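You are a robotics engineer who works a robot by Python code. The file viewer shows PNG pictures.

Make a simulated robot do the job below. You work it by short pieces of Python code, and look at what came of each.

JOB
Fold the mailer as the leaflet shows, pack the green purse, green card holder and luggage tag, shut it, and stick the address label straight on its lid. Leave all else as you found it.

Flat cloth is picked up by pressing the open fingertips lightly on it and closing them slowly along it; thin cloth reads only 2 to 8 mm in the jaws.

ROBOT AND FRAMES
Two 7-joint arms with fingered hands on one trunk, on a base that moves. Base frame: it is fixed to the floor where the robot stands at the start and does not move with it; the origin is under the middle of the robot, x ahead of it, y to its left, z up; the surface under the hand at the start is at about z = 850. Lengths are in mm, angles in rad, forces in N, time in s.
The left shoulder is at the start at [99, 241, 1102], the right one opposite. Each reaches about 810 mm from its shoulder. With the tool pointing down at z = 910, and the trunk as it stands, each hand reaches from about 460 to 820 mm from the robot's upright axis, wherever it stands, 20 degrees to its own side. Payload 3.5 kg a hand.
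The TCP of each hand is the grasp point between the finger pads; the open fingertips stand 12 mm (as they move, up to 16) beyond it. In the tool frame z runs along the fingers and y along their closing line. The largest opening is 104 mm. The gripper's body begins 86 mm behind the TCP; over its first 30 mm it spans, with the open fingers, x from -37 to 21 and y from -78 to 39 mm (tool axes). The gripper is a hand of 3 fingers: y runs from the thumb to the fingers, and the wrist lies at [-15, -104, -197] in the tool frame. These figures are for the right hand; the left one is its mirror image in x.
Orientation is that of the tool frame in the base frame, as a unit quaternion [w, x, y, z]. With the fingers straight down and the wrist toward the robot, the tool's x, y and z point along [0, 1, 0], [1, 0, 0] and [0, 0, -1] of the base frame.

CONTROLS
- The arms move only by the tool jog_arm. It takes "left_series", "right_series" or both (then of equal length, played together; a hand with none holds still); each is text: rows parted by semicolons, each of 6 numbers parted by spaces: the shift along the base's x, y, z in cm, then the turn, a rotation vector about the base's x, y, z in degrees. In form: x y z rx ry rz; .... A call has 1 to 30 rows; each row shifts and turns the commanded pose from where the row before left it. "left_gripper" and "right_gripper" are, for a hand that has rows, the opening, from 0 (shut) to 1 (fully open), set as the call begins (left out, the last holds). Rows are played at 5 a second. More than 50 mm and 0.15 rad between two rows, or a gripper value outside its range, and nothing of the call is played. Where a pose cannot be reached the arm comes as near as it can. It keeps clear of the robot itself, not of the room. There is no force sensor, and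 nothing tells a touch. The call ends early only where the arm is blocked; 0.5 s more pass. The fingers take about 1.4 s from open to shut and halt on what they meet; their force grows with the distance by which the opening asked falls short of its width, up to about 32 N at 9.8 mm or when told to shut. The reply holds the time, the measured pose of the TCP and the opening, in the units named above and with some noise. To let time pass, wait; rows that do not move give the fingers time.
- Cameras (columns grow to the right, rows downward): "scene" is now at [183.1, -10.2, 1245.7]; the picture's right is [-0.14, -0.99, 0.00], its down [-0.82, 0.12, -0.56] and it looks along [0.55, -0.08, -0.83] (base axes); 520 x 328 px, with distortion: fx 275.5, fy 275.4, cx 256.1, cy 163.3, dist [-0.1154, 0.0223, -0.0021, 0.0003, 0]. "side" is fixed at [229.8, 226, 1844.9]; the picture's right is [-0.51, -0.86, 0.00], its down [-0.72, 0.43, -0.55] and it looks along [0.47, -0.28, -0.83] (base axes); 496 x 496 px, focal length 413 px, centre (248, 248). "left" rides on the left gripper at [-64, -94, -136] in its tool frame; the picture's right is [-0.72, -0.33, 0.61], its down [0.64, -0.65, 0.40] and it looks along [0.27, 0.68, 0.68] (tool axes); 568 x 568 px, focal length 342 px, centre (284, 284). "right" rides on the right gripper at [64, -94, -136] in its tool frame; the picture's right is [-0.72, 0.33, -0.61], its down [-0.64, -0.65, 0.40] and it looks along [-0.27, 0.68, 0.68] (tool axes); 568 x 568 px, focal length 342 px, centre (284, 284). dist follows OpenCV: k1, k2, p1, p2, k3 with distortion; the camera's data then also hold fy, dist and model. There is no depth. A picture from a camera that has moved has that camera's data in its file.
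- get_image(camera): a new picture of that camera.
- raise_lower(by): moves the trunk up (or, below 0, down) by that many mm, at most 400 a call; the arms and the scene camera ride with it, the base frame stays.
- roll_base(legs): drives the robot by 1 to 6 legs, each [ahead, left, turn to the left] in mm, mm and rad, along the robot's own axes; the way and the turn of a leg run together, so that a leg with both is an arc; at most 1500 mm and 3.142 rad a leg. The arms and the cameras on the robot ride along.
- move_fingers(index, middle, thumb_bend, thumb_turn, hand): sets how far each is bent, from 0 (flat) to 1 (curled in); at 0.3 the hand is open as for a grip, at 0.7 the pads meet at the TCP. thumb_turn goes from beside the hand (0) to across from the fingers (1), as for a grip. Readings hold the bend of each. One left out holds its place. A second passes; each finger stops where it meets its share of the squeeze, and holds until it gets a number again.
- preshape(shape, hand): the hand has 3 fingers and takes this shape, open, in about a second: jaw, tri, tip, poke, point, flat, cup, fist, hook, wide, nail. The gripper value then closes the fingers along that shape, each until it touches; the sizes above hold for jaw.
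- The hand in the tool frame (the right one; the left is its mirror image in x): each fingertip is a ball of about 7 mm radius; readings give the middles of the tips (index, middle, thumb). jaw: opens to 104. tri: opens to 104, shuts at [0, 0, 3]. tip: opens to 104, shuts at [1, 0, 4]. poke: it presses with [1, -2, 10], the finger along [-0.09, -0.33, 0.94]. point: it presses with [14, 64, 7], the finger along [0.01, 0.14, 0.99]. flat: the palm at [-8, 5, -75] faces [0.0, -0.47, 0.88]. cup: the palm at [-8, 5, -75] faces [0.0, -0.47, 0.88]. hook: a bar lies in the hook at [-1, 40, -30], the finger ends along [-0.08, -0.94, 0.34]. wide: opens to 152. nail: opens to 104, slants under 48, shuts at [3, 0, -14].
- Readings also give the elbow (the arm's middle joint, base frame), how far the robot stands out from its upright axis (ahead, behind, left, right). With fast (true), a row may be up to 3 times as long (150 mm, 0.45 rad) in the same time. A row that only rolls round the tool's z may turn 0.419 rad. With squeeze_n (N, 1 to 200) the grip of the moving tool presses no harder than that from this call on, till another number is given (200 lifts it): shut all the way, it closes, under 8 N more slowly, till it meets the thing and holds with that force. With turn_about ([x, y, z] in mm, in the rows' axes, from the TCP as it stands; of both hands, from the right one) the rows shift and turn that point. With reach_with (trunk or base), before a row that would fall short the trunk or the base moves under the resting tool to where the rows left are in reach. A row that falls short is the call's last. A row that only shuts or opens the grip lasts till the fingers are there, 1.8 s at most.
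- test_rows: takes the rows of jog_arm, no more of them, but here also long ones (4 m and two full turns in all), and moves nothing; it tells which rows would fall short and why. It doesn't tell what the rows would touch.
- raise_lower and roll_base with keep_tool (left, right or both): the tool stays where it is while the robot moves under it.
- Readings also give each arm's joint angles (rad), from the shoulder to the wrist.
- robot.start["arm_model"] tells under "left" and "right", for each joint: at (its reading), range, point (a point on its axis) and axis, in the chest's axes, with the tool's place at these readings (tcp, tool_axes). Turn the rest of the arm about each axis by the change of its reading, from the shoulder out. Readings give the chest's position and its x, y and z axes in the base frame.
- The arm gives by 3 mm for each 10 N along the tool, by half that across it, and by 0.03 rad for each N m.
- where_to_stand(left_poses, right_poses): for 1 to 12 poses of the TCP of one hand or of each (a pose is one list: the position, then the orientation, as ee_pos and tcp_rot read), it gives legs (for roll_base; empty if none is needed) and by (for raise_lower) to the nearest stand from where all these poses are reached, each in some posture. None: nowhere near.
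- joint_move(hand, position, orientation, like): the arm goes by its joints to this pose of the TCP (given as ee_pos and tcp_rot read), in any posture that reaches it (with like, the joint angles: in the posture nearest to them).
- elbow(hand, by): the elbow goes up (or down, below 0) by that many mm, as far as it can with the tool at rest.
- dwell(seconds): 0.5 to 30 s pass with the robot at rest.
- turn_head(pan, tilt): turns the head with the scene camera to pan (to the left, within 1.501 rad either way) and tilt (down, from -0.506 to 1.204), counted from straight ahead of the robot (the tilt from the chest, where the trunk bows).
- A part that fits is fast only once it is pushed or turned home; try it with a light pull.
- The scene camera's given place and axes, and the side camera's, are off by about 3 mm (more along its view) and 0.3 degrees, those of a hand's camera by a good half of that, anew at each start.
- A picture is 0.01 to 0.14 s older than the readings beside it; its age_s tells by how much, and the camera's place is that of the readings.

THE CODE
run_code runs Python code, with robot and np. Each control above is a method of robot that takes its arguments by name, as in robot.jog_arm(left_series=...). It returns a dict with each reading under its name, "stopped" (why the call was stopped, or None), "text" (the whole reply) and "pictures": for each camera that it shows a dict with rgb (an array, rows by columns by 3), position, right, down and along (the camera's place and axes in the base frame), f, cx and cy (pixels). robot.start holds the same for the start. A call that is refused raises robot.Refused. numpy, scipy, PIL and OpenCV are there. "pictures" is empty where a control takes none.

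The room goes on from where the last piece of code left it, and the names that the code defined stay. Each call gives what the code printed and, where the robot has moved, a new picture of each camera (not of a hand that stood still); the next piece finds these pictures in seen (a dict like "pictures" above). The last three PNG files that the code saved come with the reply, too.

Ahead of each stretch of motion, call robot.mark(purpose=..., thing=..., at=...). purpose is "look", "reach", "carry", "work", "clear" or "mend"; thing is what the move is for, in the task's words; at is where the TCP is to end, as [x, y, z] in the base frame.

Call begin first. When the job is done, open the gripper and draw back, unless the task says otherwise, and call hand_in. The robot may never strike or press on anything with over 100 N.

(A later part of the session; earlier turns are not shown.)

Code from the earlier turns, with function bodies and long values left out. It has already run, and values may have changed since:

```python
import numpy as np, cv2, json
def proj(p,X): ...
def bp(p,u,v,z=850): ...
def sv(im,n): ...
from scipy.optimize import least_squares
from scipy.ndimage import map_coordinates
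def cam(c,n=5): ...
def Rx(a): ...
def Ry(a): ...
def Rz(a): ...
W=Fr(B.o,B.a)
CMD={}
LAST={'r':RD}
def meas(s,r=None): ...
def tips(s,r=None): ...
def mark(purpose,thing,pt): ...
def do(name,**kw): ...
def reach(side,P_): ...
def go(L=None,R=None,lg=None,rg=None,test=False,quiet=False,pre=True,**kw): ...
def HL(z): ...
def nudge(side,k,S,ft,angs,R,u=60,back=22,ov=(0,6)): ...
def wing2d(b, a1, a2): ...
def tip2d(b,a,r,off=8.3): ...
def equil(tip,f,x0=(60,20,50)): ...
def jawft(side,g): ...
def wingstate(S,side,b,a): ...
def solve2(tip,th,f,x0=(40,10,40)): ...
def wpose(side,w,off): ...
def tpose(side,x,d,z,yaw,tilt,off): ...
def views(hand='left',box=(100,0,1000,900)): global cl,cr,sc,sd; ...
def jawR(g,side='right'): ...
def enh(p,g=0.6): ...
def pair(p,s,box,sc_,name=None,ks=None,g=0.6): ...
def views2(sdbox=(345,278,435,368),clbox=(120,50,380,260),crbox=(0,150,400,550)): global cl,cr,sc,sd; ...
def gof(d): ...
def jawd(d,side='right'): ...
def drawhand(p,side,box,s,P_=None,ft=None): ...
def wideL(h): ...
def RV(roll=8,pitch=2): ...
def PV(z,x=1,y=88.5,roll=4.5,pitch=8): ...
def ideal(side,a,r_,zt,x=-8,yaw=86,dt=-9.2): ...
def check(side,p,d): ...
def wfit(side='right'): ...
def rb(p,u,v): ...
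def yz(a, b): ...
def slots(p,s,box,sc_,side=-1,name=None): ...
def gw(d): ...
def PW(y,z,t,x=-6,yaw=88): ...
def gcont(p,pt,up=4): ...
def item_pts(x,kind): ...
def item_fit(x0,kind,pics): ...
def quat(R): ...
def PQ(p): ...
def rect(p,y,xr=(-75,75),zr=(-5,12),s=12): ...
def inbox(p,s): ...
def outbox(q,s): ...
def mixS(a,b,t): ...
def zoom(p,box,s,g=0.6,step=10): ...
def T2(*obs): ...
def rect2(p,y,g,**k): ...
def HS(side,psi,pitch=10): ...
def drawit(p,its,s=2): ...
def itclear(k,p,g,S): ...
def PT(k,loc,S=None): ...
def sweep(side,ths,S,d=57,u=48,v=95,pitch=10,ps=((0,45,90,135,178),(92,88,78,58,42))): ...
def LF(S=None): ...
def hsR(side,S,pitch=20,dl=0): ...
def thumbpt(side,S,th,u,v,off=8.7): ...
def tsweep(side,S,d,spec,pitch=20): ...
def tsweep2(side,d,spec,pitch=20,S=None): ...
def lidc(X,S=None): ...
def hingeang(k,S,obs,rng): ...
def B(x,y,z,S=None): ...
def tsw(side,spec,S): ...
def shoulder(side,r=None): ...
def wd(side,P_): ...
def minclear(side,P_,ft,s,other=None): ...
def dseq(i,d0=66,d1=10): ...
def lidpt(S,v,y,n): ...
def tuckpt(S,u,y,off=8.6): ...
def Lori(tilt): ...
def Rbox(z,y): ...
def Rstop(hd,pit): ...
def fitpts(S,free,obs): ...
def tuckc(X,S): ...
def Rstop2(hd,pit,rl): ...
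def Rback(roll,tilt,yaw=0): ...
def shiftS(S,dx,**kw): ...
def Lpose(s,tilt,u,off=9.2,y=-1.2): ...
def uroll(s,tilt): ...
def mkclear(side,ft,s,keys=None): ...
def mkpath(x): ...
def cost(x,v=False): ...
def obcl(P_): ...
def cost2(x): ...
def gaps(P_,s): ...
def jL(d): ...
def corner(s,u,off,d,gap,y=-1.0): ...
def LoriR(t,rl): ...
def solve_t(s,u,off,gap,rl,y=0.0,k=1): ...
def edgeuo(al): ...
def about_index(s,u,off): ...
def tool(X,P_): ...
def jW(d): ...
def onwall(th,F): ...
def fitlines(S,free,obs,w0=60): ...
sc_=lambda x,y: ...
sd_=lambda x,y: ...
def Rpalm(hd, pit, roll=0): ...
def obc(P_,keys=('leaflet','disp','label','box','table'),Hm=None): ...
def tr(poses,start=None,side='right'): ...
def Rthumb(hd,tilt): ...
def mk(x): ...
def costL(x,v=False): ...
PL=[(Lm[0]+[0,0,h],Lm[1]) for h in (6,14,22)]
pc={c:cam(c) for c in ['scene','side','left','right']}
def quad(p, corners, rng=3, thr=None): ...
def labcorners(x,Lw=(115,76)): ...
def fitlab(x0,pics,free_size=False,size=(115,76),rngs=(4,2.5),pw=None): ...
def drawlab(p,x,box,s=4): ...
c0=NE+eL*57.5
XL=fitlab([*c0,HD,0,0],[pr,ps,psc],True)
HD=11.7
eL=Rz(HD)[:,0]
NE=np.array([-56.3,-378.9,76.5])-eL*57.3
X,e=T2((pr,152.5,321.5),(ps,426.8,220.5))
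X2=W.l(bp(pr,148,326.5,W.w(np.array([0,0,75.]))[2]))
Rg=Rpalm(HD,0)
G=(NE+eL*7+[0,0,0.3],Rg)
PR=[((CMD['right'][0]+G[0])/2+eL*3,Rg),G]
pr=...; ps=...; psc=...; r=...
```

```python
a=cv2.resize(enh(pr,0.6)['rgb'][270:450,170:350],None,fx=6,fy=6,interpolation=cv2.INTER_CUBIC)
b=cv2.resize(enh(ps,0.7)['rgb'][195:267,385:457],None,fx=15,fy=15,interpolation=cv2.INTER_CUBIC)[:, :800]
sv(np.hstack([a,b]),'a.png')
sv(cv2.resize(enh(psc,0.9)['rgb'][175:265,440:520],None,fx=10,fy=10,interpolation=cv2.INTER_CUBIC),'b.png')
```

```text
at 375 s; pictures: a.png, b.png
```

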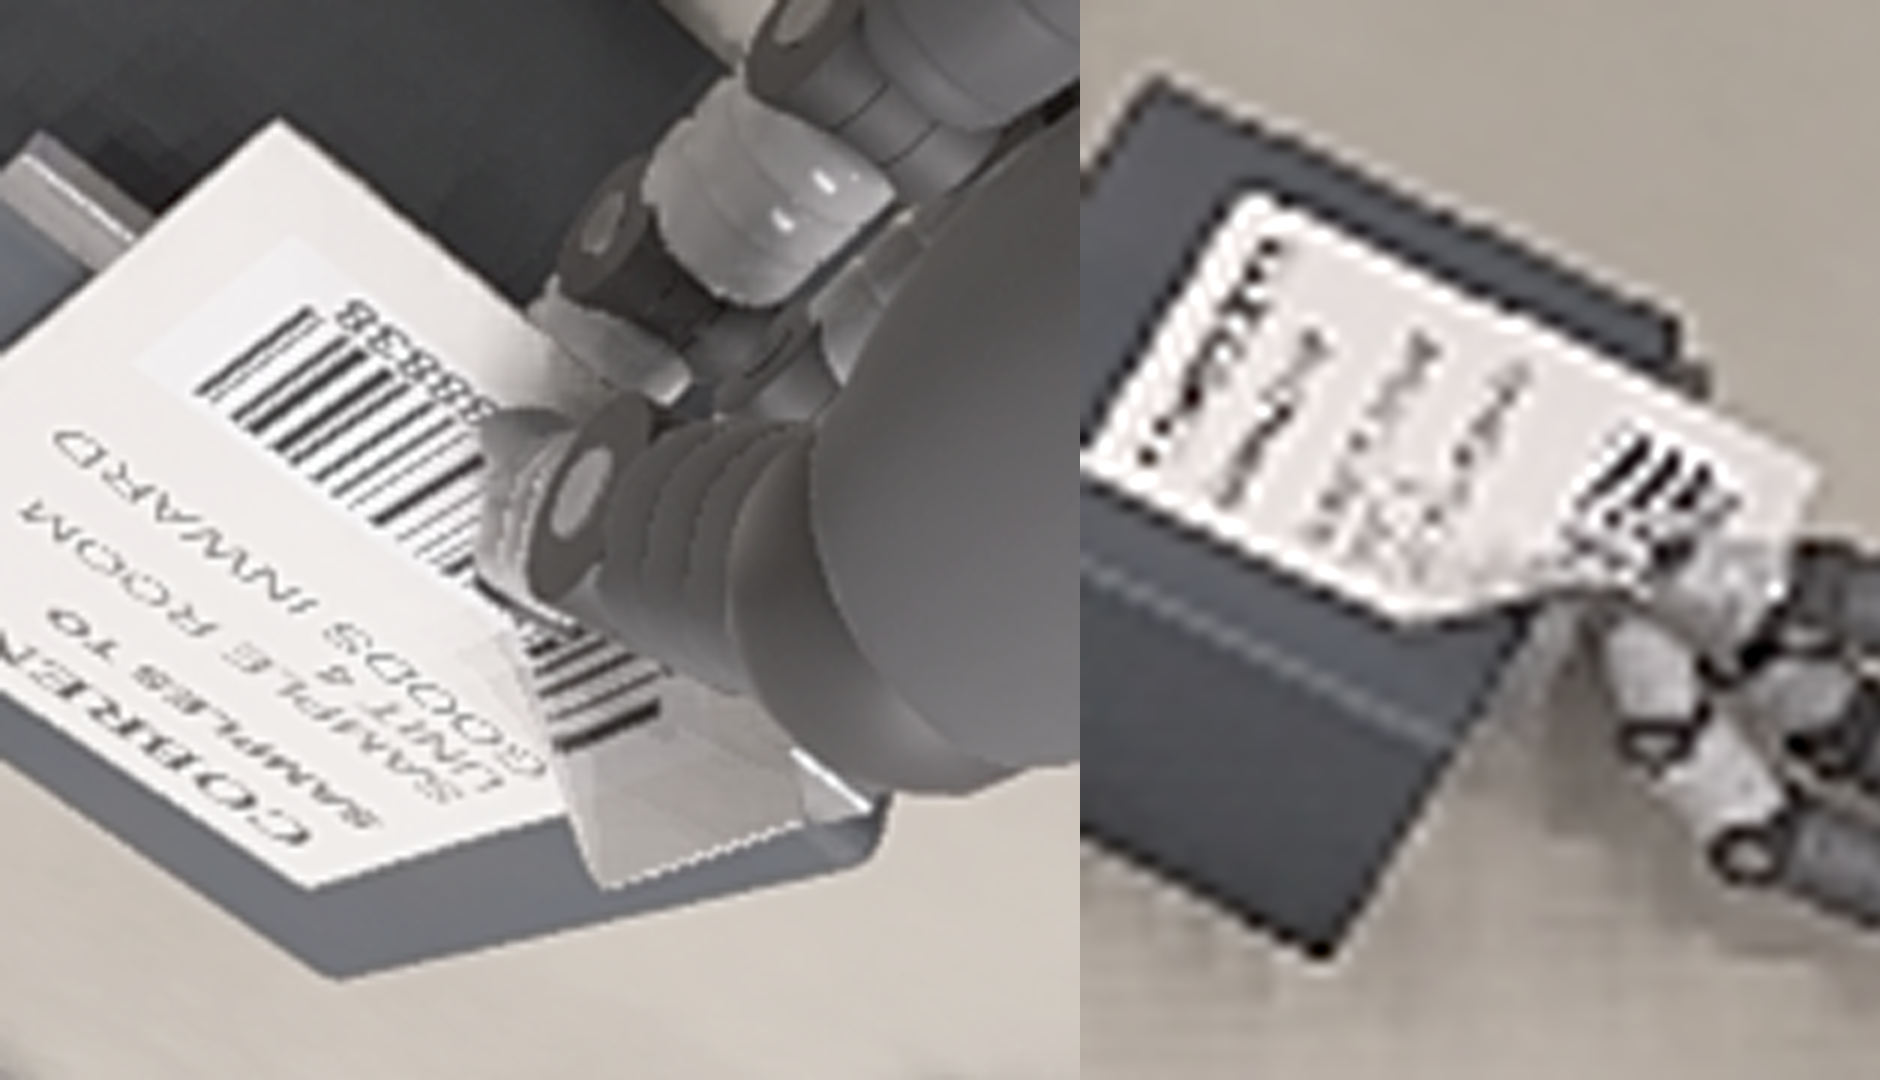

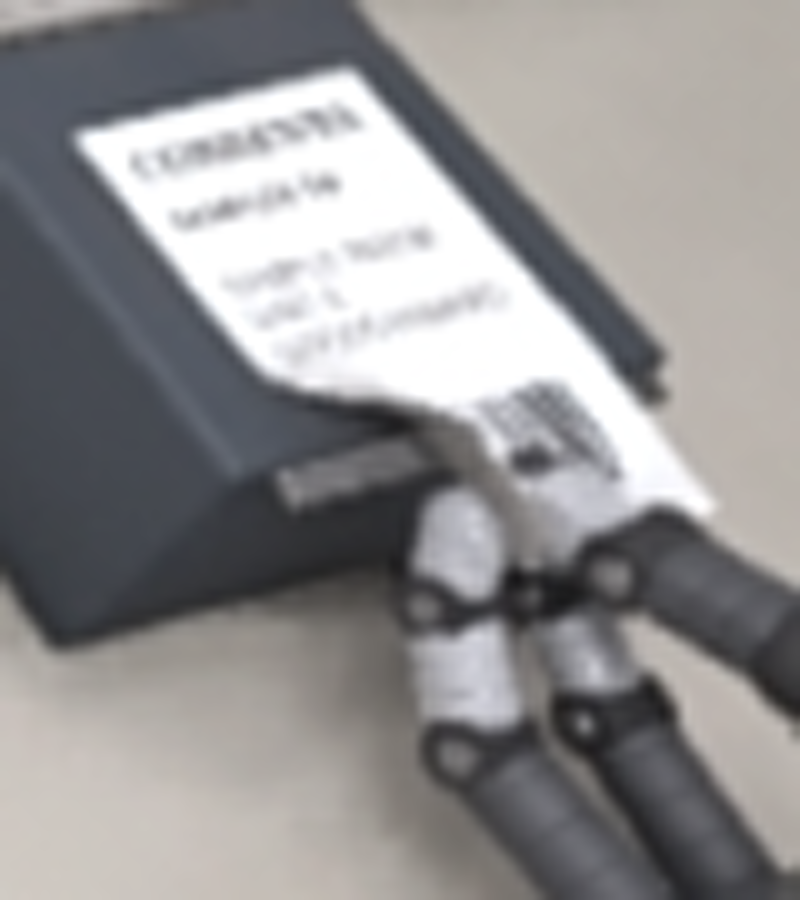

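```python
mark('mend','address label',CMD['right'][0])
r=do('preshape',shape='tip',hand='right'); print(r['right_finger_gap'],r['right_fingertips'],r['right_bend'])
pr=cam('right'); ps=cam('side'); psc=cam('scene')
XL2=fitlab(XL[:6],[pr,ps,psc],False,XL[6:],rngs=(6,4,2.5))
print(np.round((meas('right')[0]-NE)@Rz(HD),1))
sv(np.hstack([drawlab(pr,XL2,(100,200,400,500),3),drawlab(ps,XL2,(370,185,460,275),10)]),'a.png')
```

```text
93.8 [[0.5, 54.6, 3.3], [-8.9, -3.0, -45.2], [0.5, -52.3, 2.7]] [0.33, 0.92, 0.32, 1.0]
[[5, 5, 3, 3], [4, 7, 6, 0], [3, 6, 14, 0]] res 0.97 [ -62.2 -370.    68.1   14.8   15.4   11.1  114.6   76.6]
[ 6.4  0.1 -1.6]
at 377 s; pictures: scene, right, side, a.png
```

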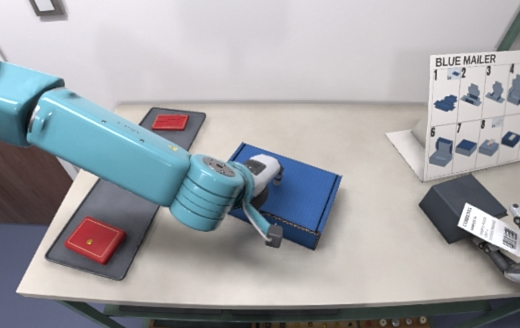

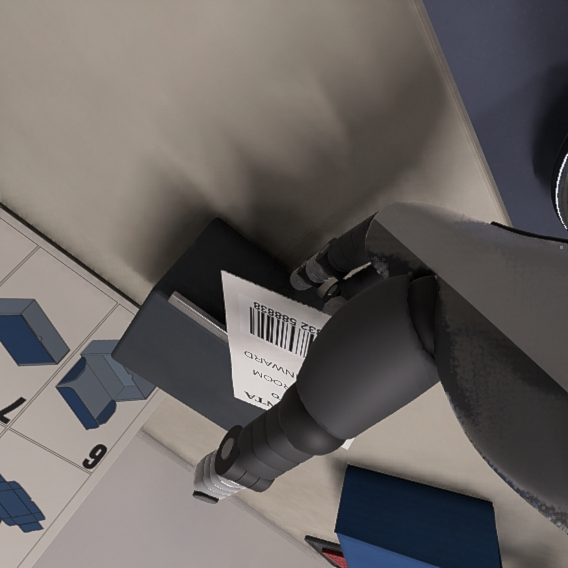

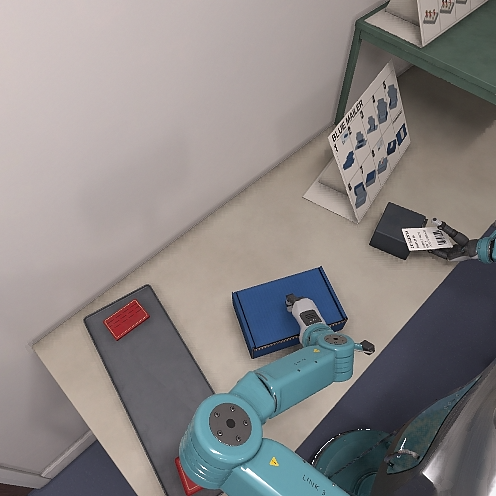

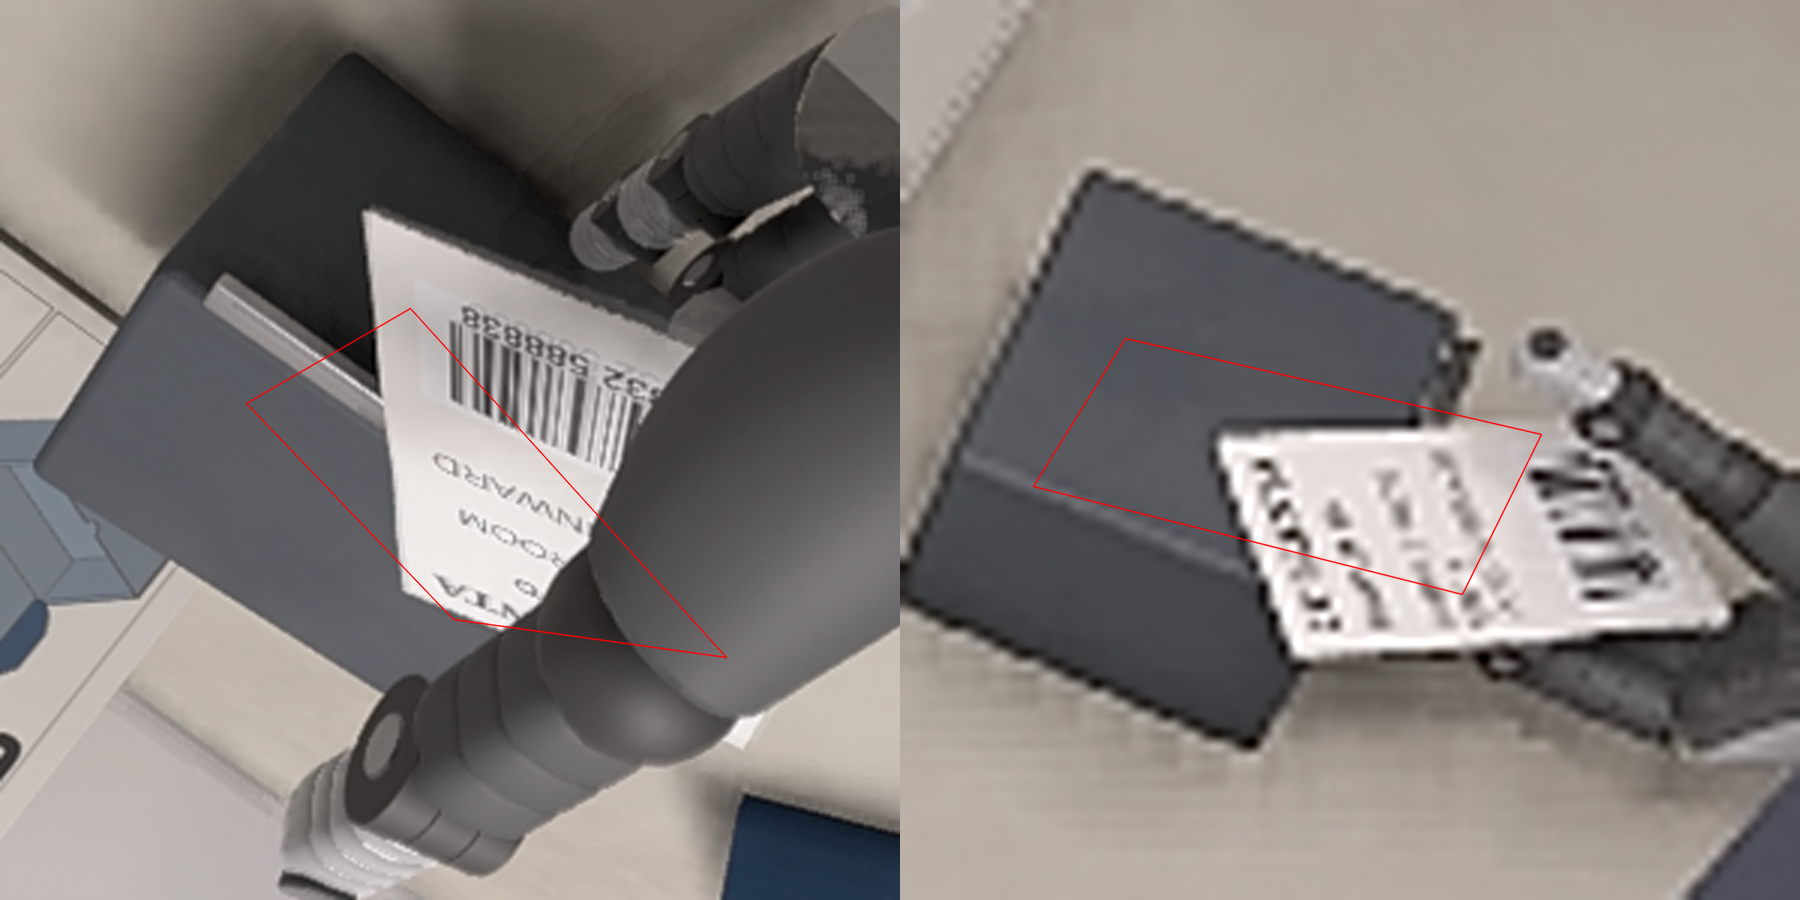

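```python
pr=cam('right',8); ps=cam('side',8); psc=cam('scene',8); pl=cam('left')
a=cv2.resize(enh(ps,0.7)['rgb'][195:285,360:480],None,fx=9,fy=9,interpolation=cv2.INTER_CUBIC)
b=cv2.resize(enh(psc,0.9)['rgb'][180:281,430:520],None,fx=8,fy=8,interpolation=cv2.INTER_CUBIC)
sv(np.hstack([a[:808],b]),'a.png')
sv(cv2.resize(enh(pr,0.55)['rgb'][200:520,150:470],None,fx=4,fy=4,interpolation=cv2.INTER_CUBIC),'b.png')
print(tips('right'),meas('right')[0])
```

```text
[[-103.1 -388.8   19.9]
 [-152.2 -389.4   77.7]
 [-103.2 -389.2  126.8]] [-106.2 -389.1   74.5]
at 377 s; pictures: a.png, b.png
```

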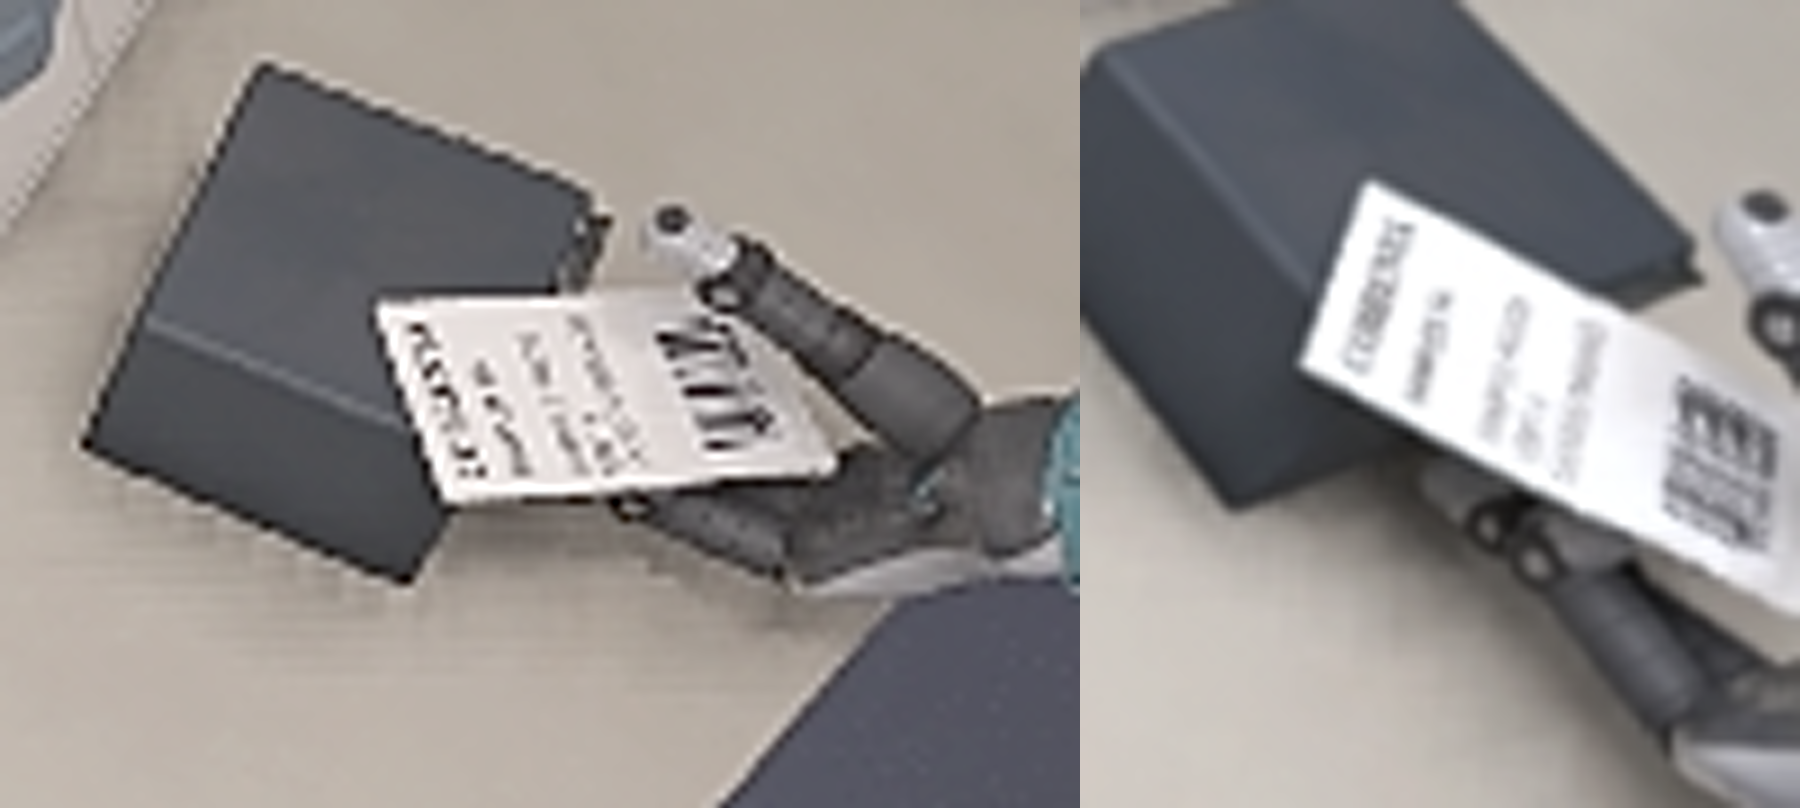

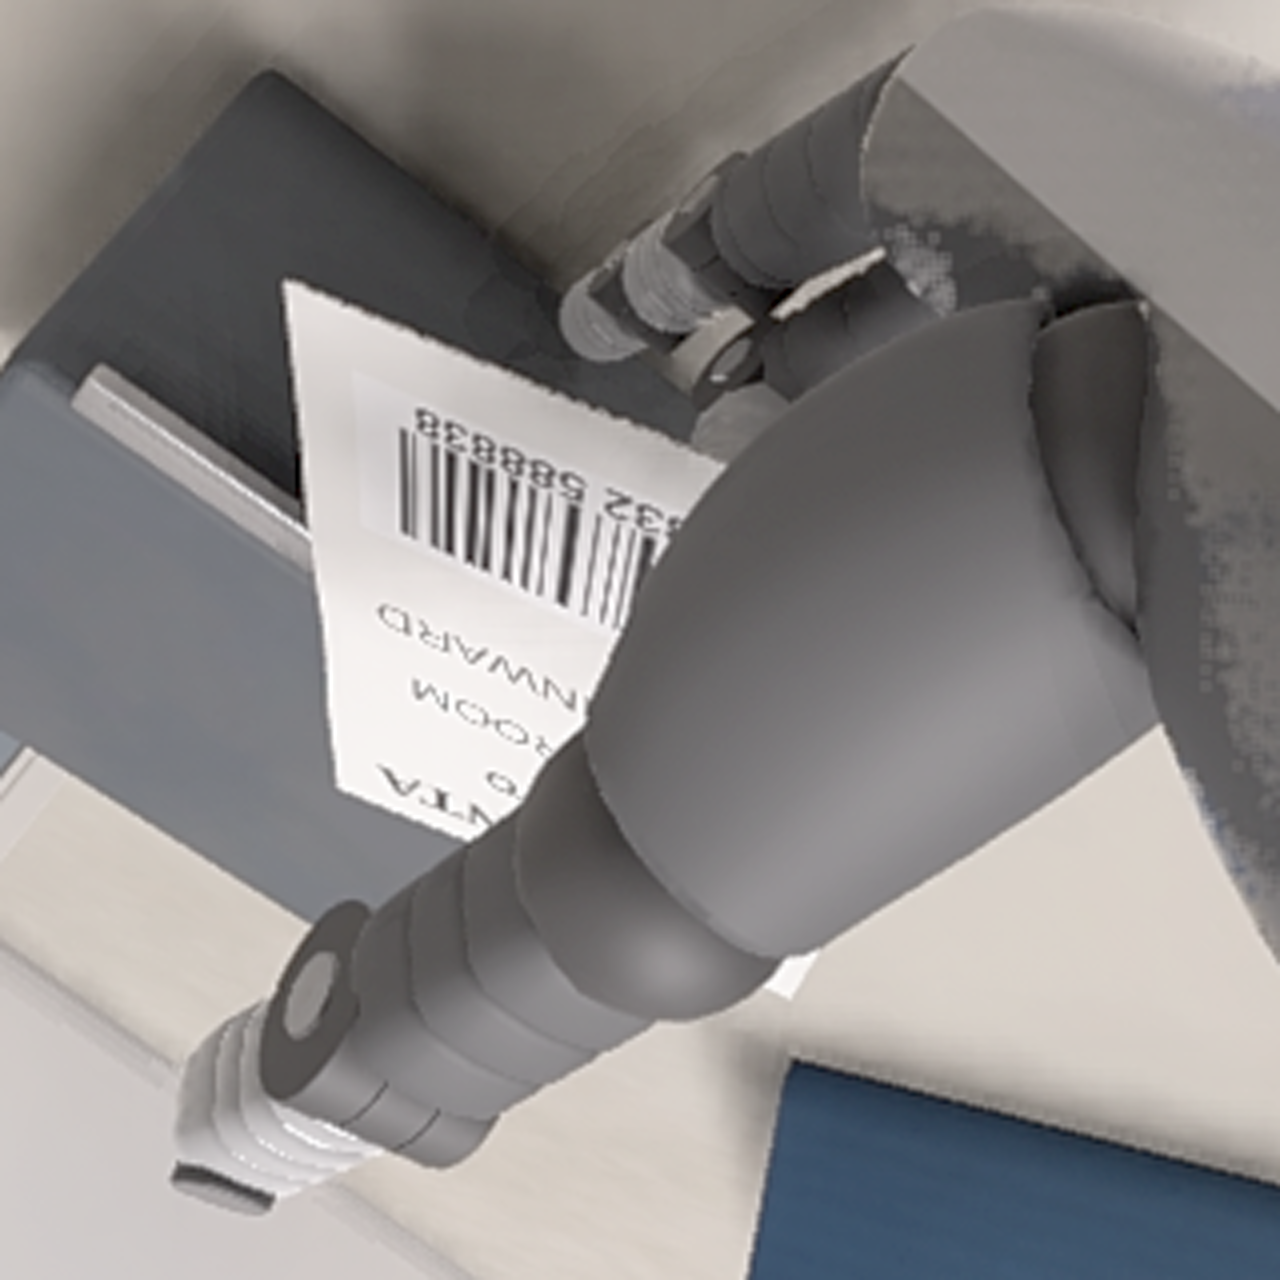

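```python
sd_=lambda x,y:(ps,x/9+360,y/9+195); sc_=lambda x,y:(psc,(x-1080)/8+430,y/8+180); rr_=lambda x,y:(pr,x/4+150,y/4+200)
fr=T2(sd_(373,302),sc_(1367,178),rr_(337,790)); fl=T2(sd_(443,503),sc_(1297,360)); nl=T2(sd_(838,470),rr_(792,998))
print('farR',fr,'\nfarL',fl,'\nnearL',nl)
# near right corner: on the ray of the right camera, at 114.6 from farR
d=np.array(bp(pr,284/4+150,280/4+200,W.w(np.array([0,0,0.]))[2]))-pr['position']; ts=np.linspace(0.2,1,800); X=np.array([W.l(pr['position']+t*d) for t in ts])
for nm,c,L in (('farR',fr[0],114.6),('nearL',nl[0],76.6)):
    e=np.linalg.norm(X-c,axis=1)-L; k=np.where(e[:-1]*e[1:]<0)[0]; print(nm,[X[i].round(1) for i in k])
print(np.linalg.norm(fr[0]-fl[0]),np.linalg.norm(fl[0]-nl[0]),np.linalg.norm(fr[0]-nl[0]))
# dispenser now
for nm,a,b in (('botNearL',sd_(408,587),sc_(1233,515)),('topFarL',sd_(150,325),sc_(1105,52)),('barR',sd_(612,220),rr_(100,363))): print(nm,T2(a,b))
print(W.l(bp(ps,408/9+360,587/9+195,W.w(np.zeros(3))[2])),W.l(bp(ps,80/9+360,443/9+195,W.w(np.zeros(3))[2])),'before',W.l(bp(ps,401.5,259.3,W.w(np.zeros(3))[2])),W.l(bp(ps,366.7,241.3,W.w(np.zeros(3))[2])))
```

```text
farR (array([ -45.2, -355.5,   77.6]), [0.5, 0.6, 1.1]) 
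farL (array([-103. , -301.1,   86. ]), [0.0, 0.0]) 
nearL (array([-166.9, -376.9,  117.3]), [14.6, 14.6])
farR [array([-121.4, -440.9,   81.9])]
nearL []
79.79390355760003 103.91537181816557 129.80760670382978
botNearL (array([-101.5, -332.1,    2.7]), [0.0, 0.0])
topFarL (array([  -2.9, -299.4,   77.3]), [0.0, 0.0])
barR (array([ -78.6, -438. ,   74.6]), [0.5, 0.5])
[-101.2 -334.2    0. ] [   4.  -304.8    0. ] before [ -91.8 -329.     0. ] [  14.6 -308.7    0. ]
at 377 s; pictures: none, as the robot has not moved
```

```python
CMD['right']=meas('right')
mark('mend','address label',CMD['right'][0])
r=go(R=[CMD['right']],rg=0)
if r['right_finger_gap']>3: r=do('dwell',seconds=0.5)
print(r['right_finger_gap'],r['right_fingertips'],r['right_bend'])
pr=cam('right',6); ps=cam('side',6); psc=cam('scene',6)
a=cv2.resize(enh(ps,0.7)['rgb'][195:285,360:480],None,fx=9,fy=9,interpolation=cv2.INTER_CUBIC)
b=cv2.resize(enh(psc,0.9)['rgb'][180:281,430:520],None,fx=8,fy=8,interpolation=cv2.INTER_CUBIC)
sv(np.hstack([a[:808],b]),'a.png')
sv(cv2.resize(enh(pr,0.55)['rgb'][200:520,150:470],None,fx=4,fy=4,interpolation=cv2.INTER_CUBIC),'b.png')
```

```text
right T [-107.  -388.8   78.8] ypr [-168.3  -90.3   -0.1] err [-0.9  0.3  4.3] aerr [ 0.  -0.5  0.2] gap 11.8 bend [0.66, 0.99, 0.78, 1.0]
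   tips [[-104.2, -389.0, 64.9], [-164.0, -392.2, 80.2], [-109.1, -391.1, 72.4]] q [1.787, 1.997, -2.316, 2.124, 0.822, -0.124, -2.782]
11.9 [[0.8, 13.9, 2.6], [-9.0, -2.4, -58.5], [1.8, 6.4, -2.5]] [0.66, 1.0, 0.78, 1.0]
at 381 s; pictures: scene, right, side, a.png, b.png
```

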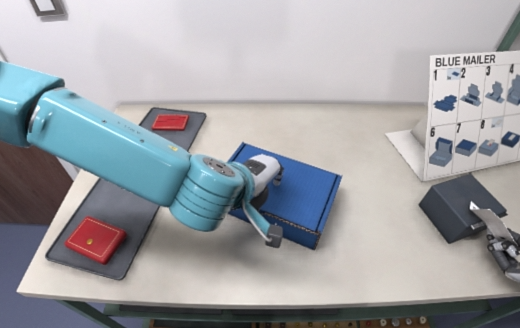

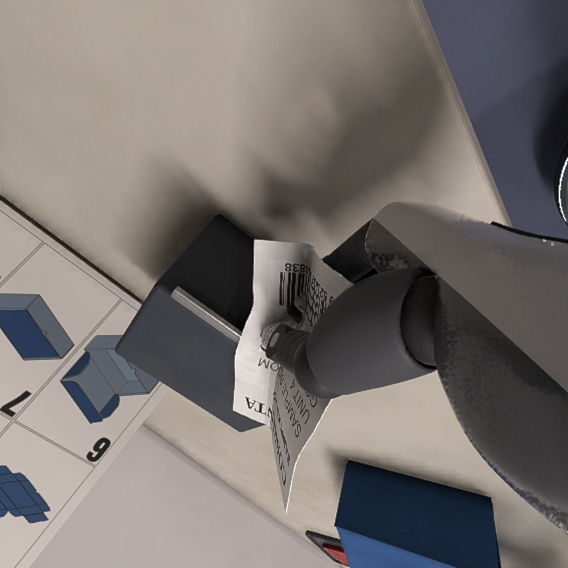

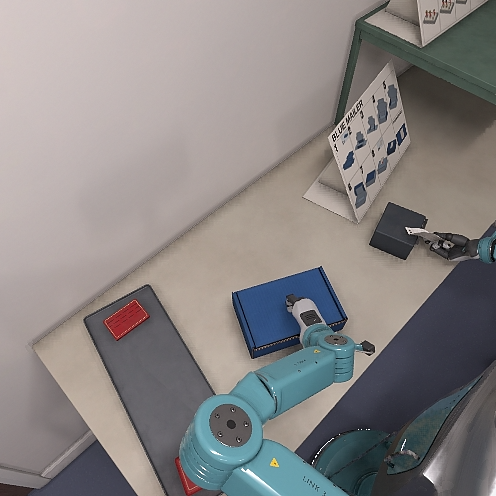

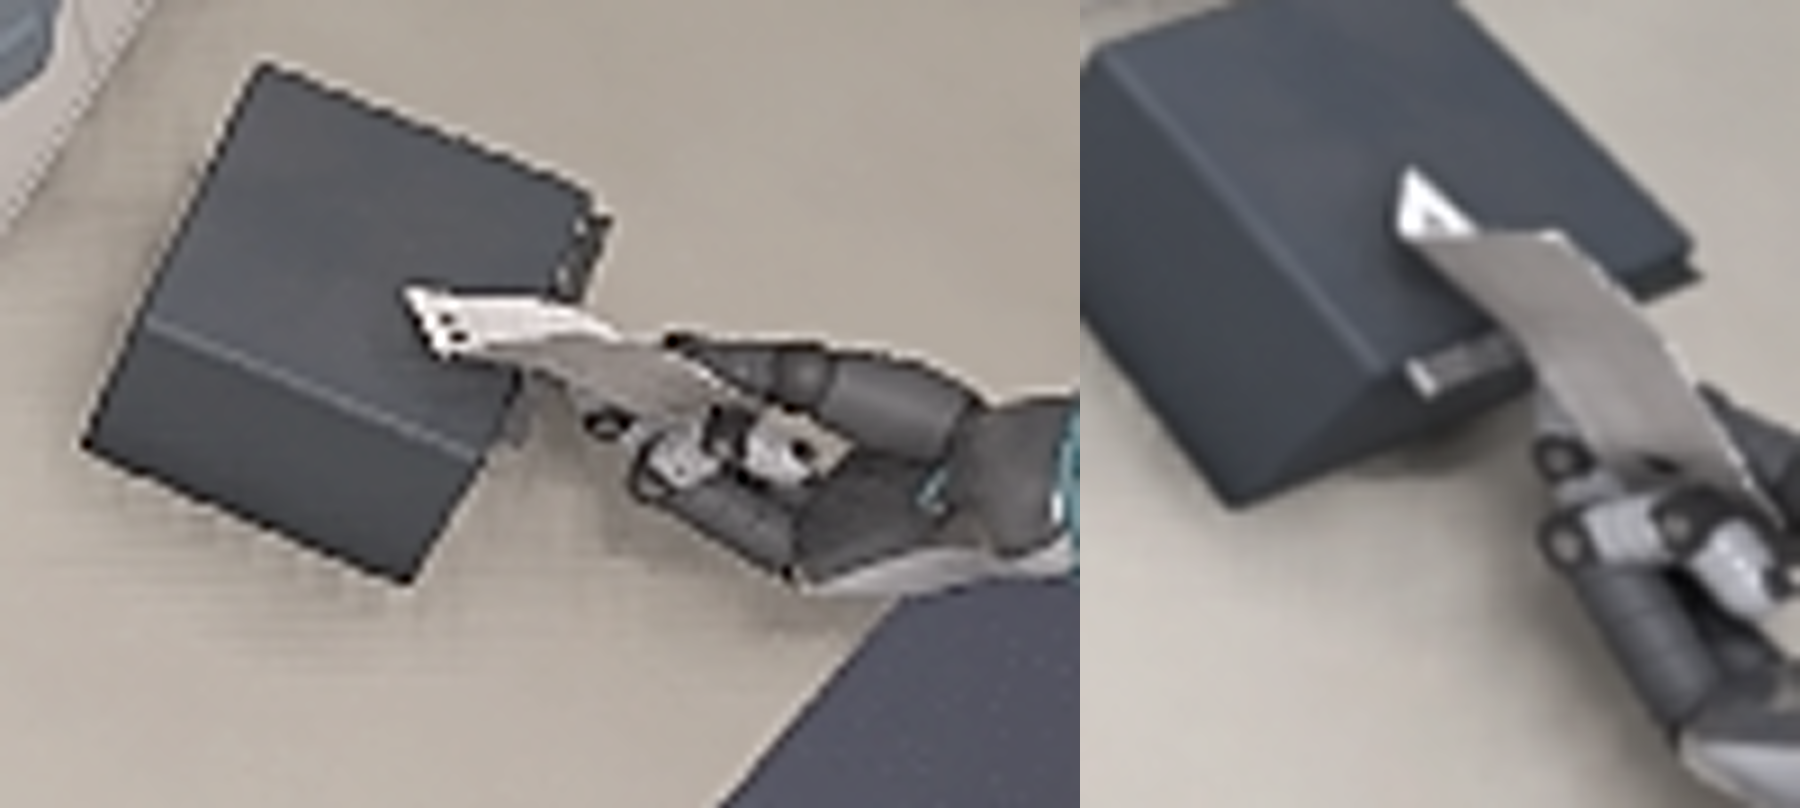

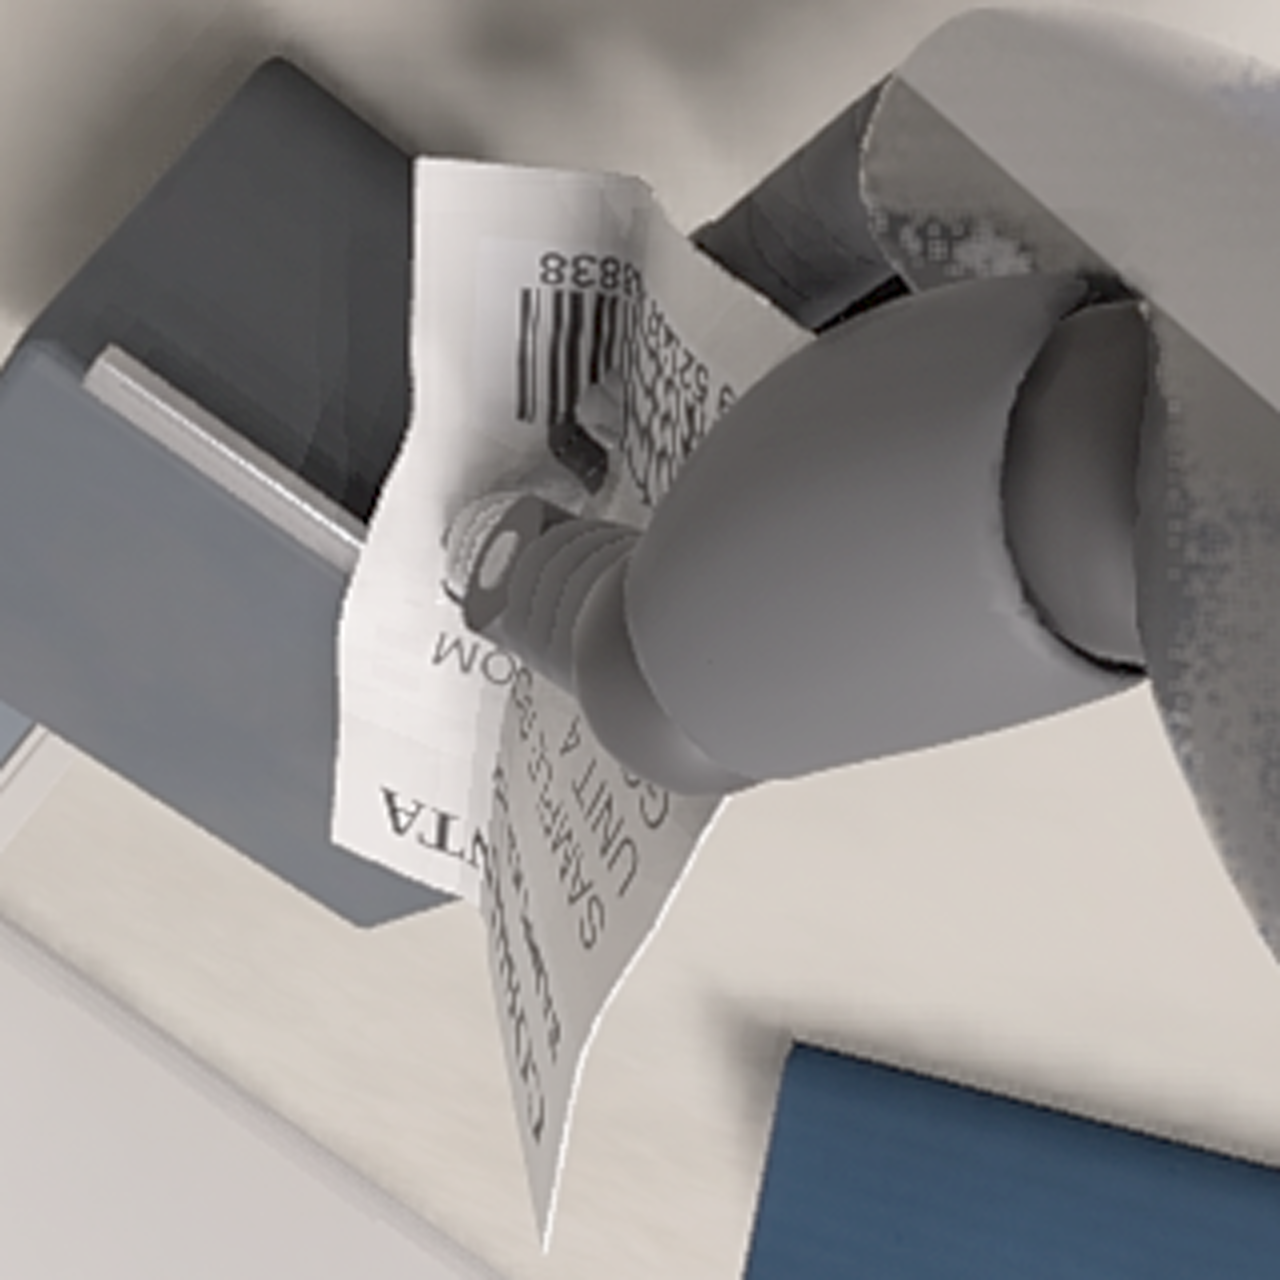

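```python
pR=cam('right'); pS=cam('scene'); pD=cam('side'); pL=cam('left')
sv(cv2.resize(enh(pR,0.75)['rgb'],None,fx=2,fy=2,interpolation=cv2.INTER_CUBIC),'a.png')
sv(cv2.resize(enh(pS,0.75)['rgb'],None,fx=3,fy=3,interpolation=cv2.INTER_CUBIC),'b.png')
sv(cv2.resize(enh(pD,0.75)['rgb'],None,fx=3,fy=3,interpolation=cv2.INTER_CUBIC),'c.png')
print(LAST['r']['text'])
import dis
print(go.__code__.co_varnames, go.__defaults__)
```

```text
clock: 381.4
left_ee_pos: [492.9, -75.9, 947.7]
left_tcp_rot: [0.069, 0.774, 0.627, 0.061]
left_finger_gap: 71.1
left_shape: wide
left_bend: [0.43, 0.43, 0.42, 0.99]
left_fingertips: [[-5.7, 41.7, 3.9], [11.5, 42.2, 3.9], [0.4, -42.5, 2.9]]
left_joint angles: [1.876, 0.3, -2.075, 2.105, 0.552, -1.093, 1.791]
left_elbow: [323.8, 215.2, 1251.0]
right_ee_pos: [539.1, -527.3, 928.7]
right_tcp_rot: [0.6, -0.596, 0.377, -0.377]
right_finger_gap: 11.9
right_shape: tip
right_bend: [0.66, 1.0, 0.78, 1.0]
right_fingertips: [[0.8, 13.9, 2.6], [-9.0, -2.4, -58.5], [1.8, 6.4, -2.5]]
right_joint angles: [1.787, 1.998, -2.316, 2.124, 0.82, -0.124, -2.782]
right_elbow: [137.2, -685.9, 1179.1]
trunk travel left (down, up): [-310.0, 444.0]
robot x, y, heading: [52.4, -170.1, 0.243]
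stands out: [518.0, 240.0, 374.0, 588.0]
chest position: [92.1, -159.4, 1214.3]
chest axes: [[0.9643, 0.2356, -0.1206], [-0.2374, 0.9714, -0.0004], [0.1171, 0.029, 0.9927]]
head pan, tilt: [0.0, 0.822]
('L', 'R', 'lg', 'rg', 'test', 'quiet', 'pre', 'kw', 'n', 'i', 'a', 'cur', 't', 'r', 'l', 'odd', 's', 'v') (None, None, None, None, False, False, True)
at 381 s; pictures: a.png, b.png, c.png
```

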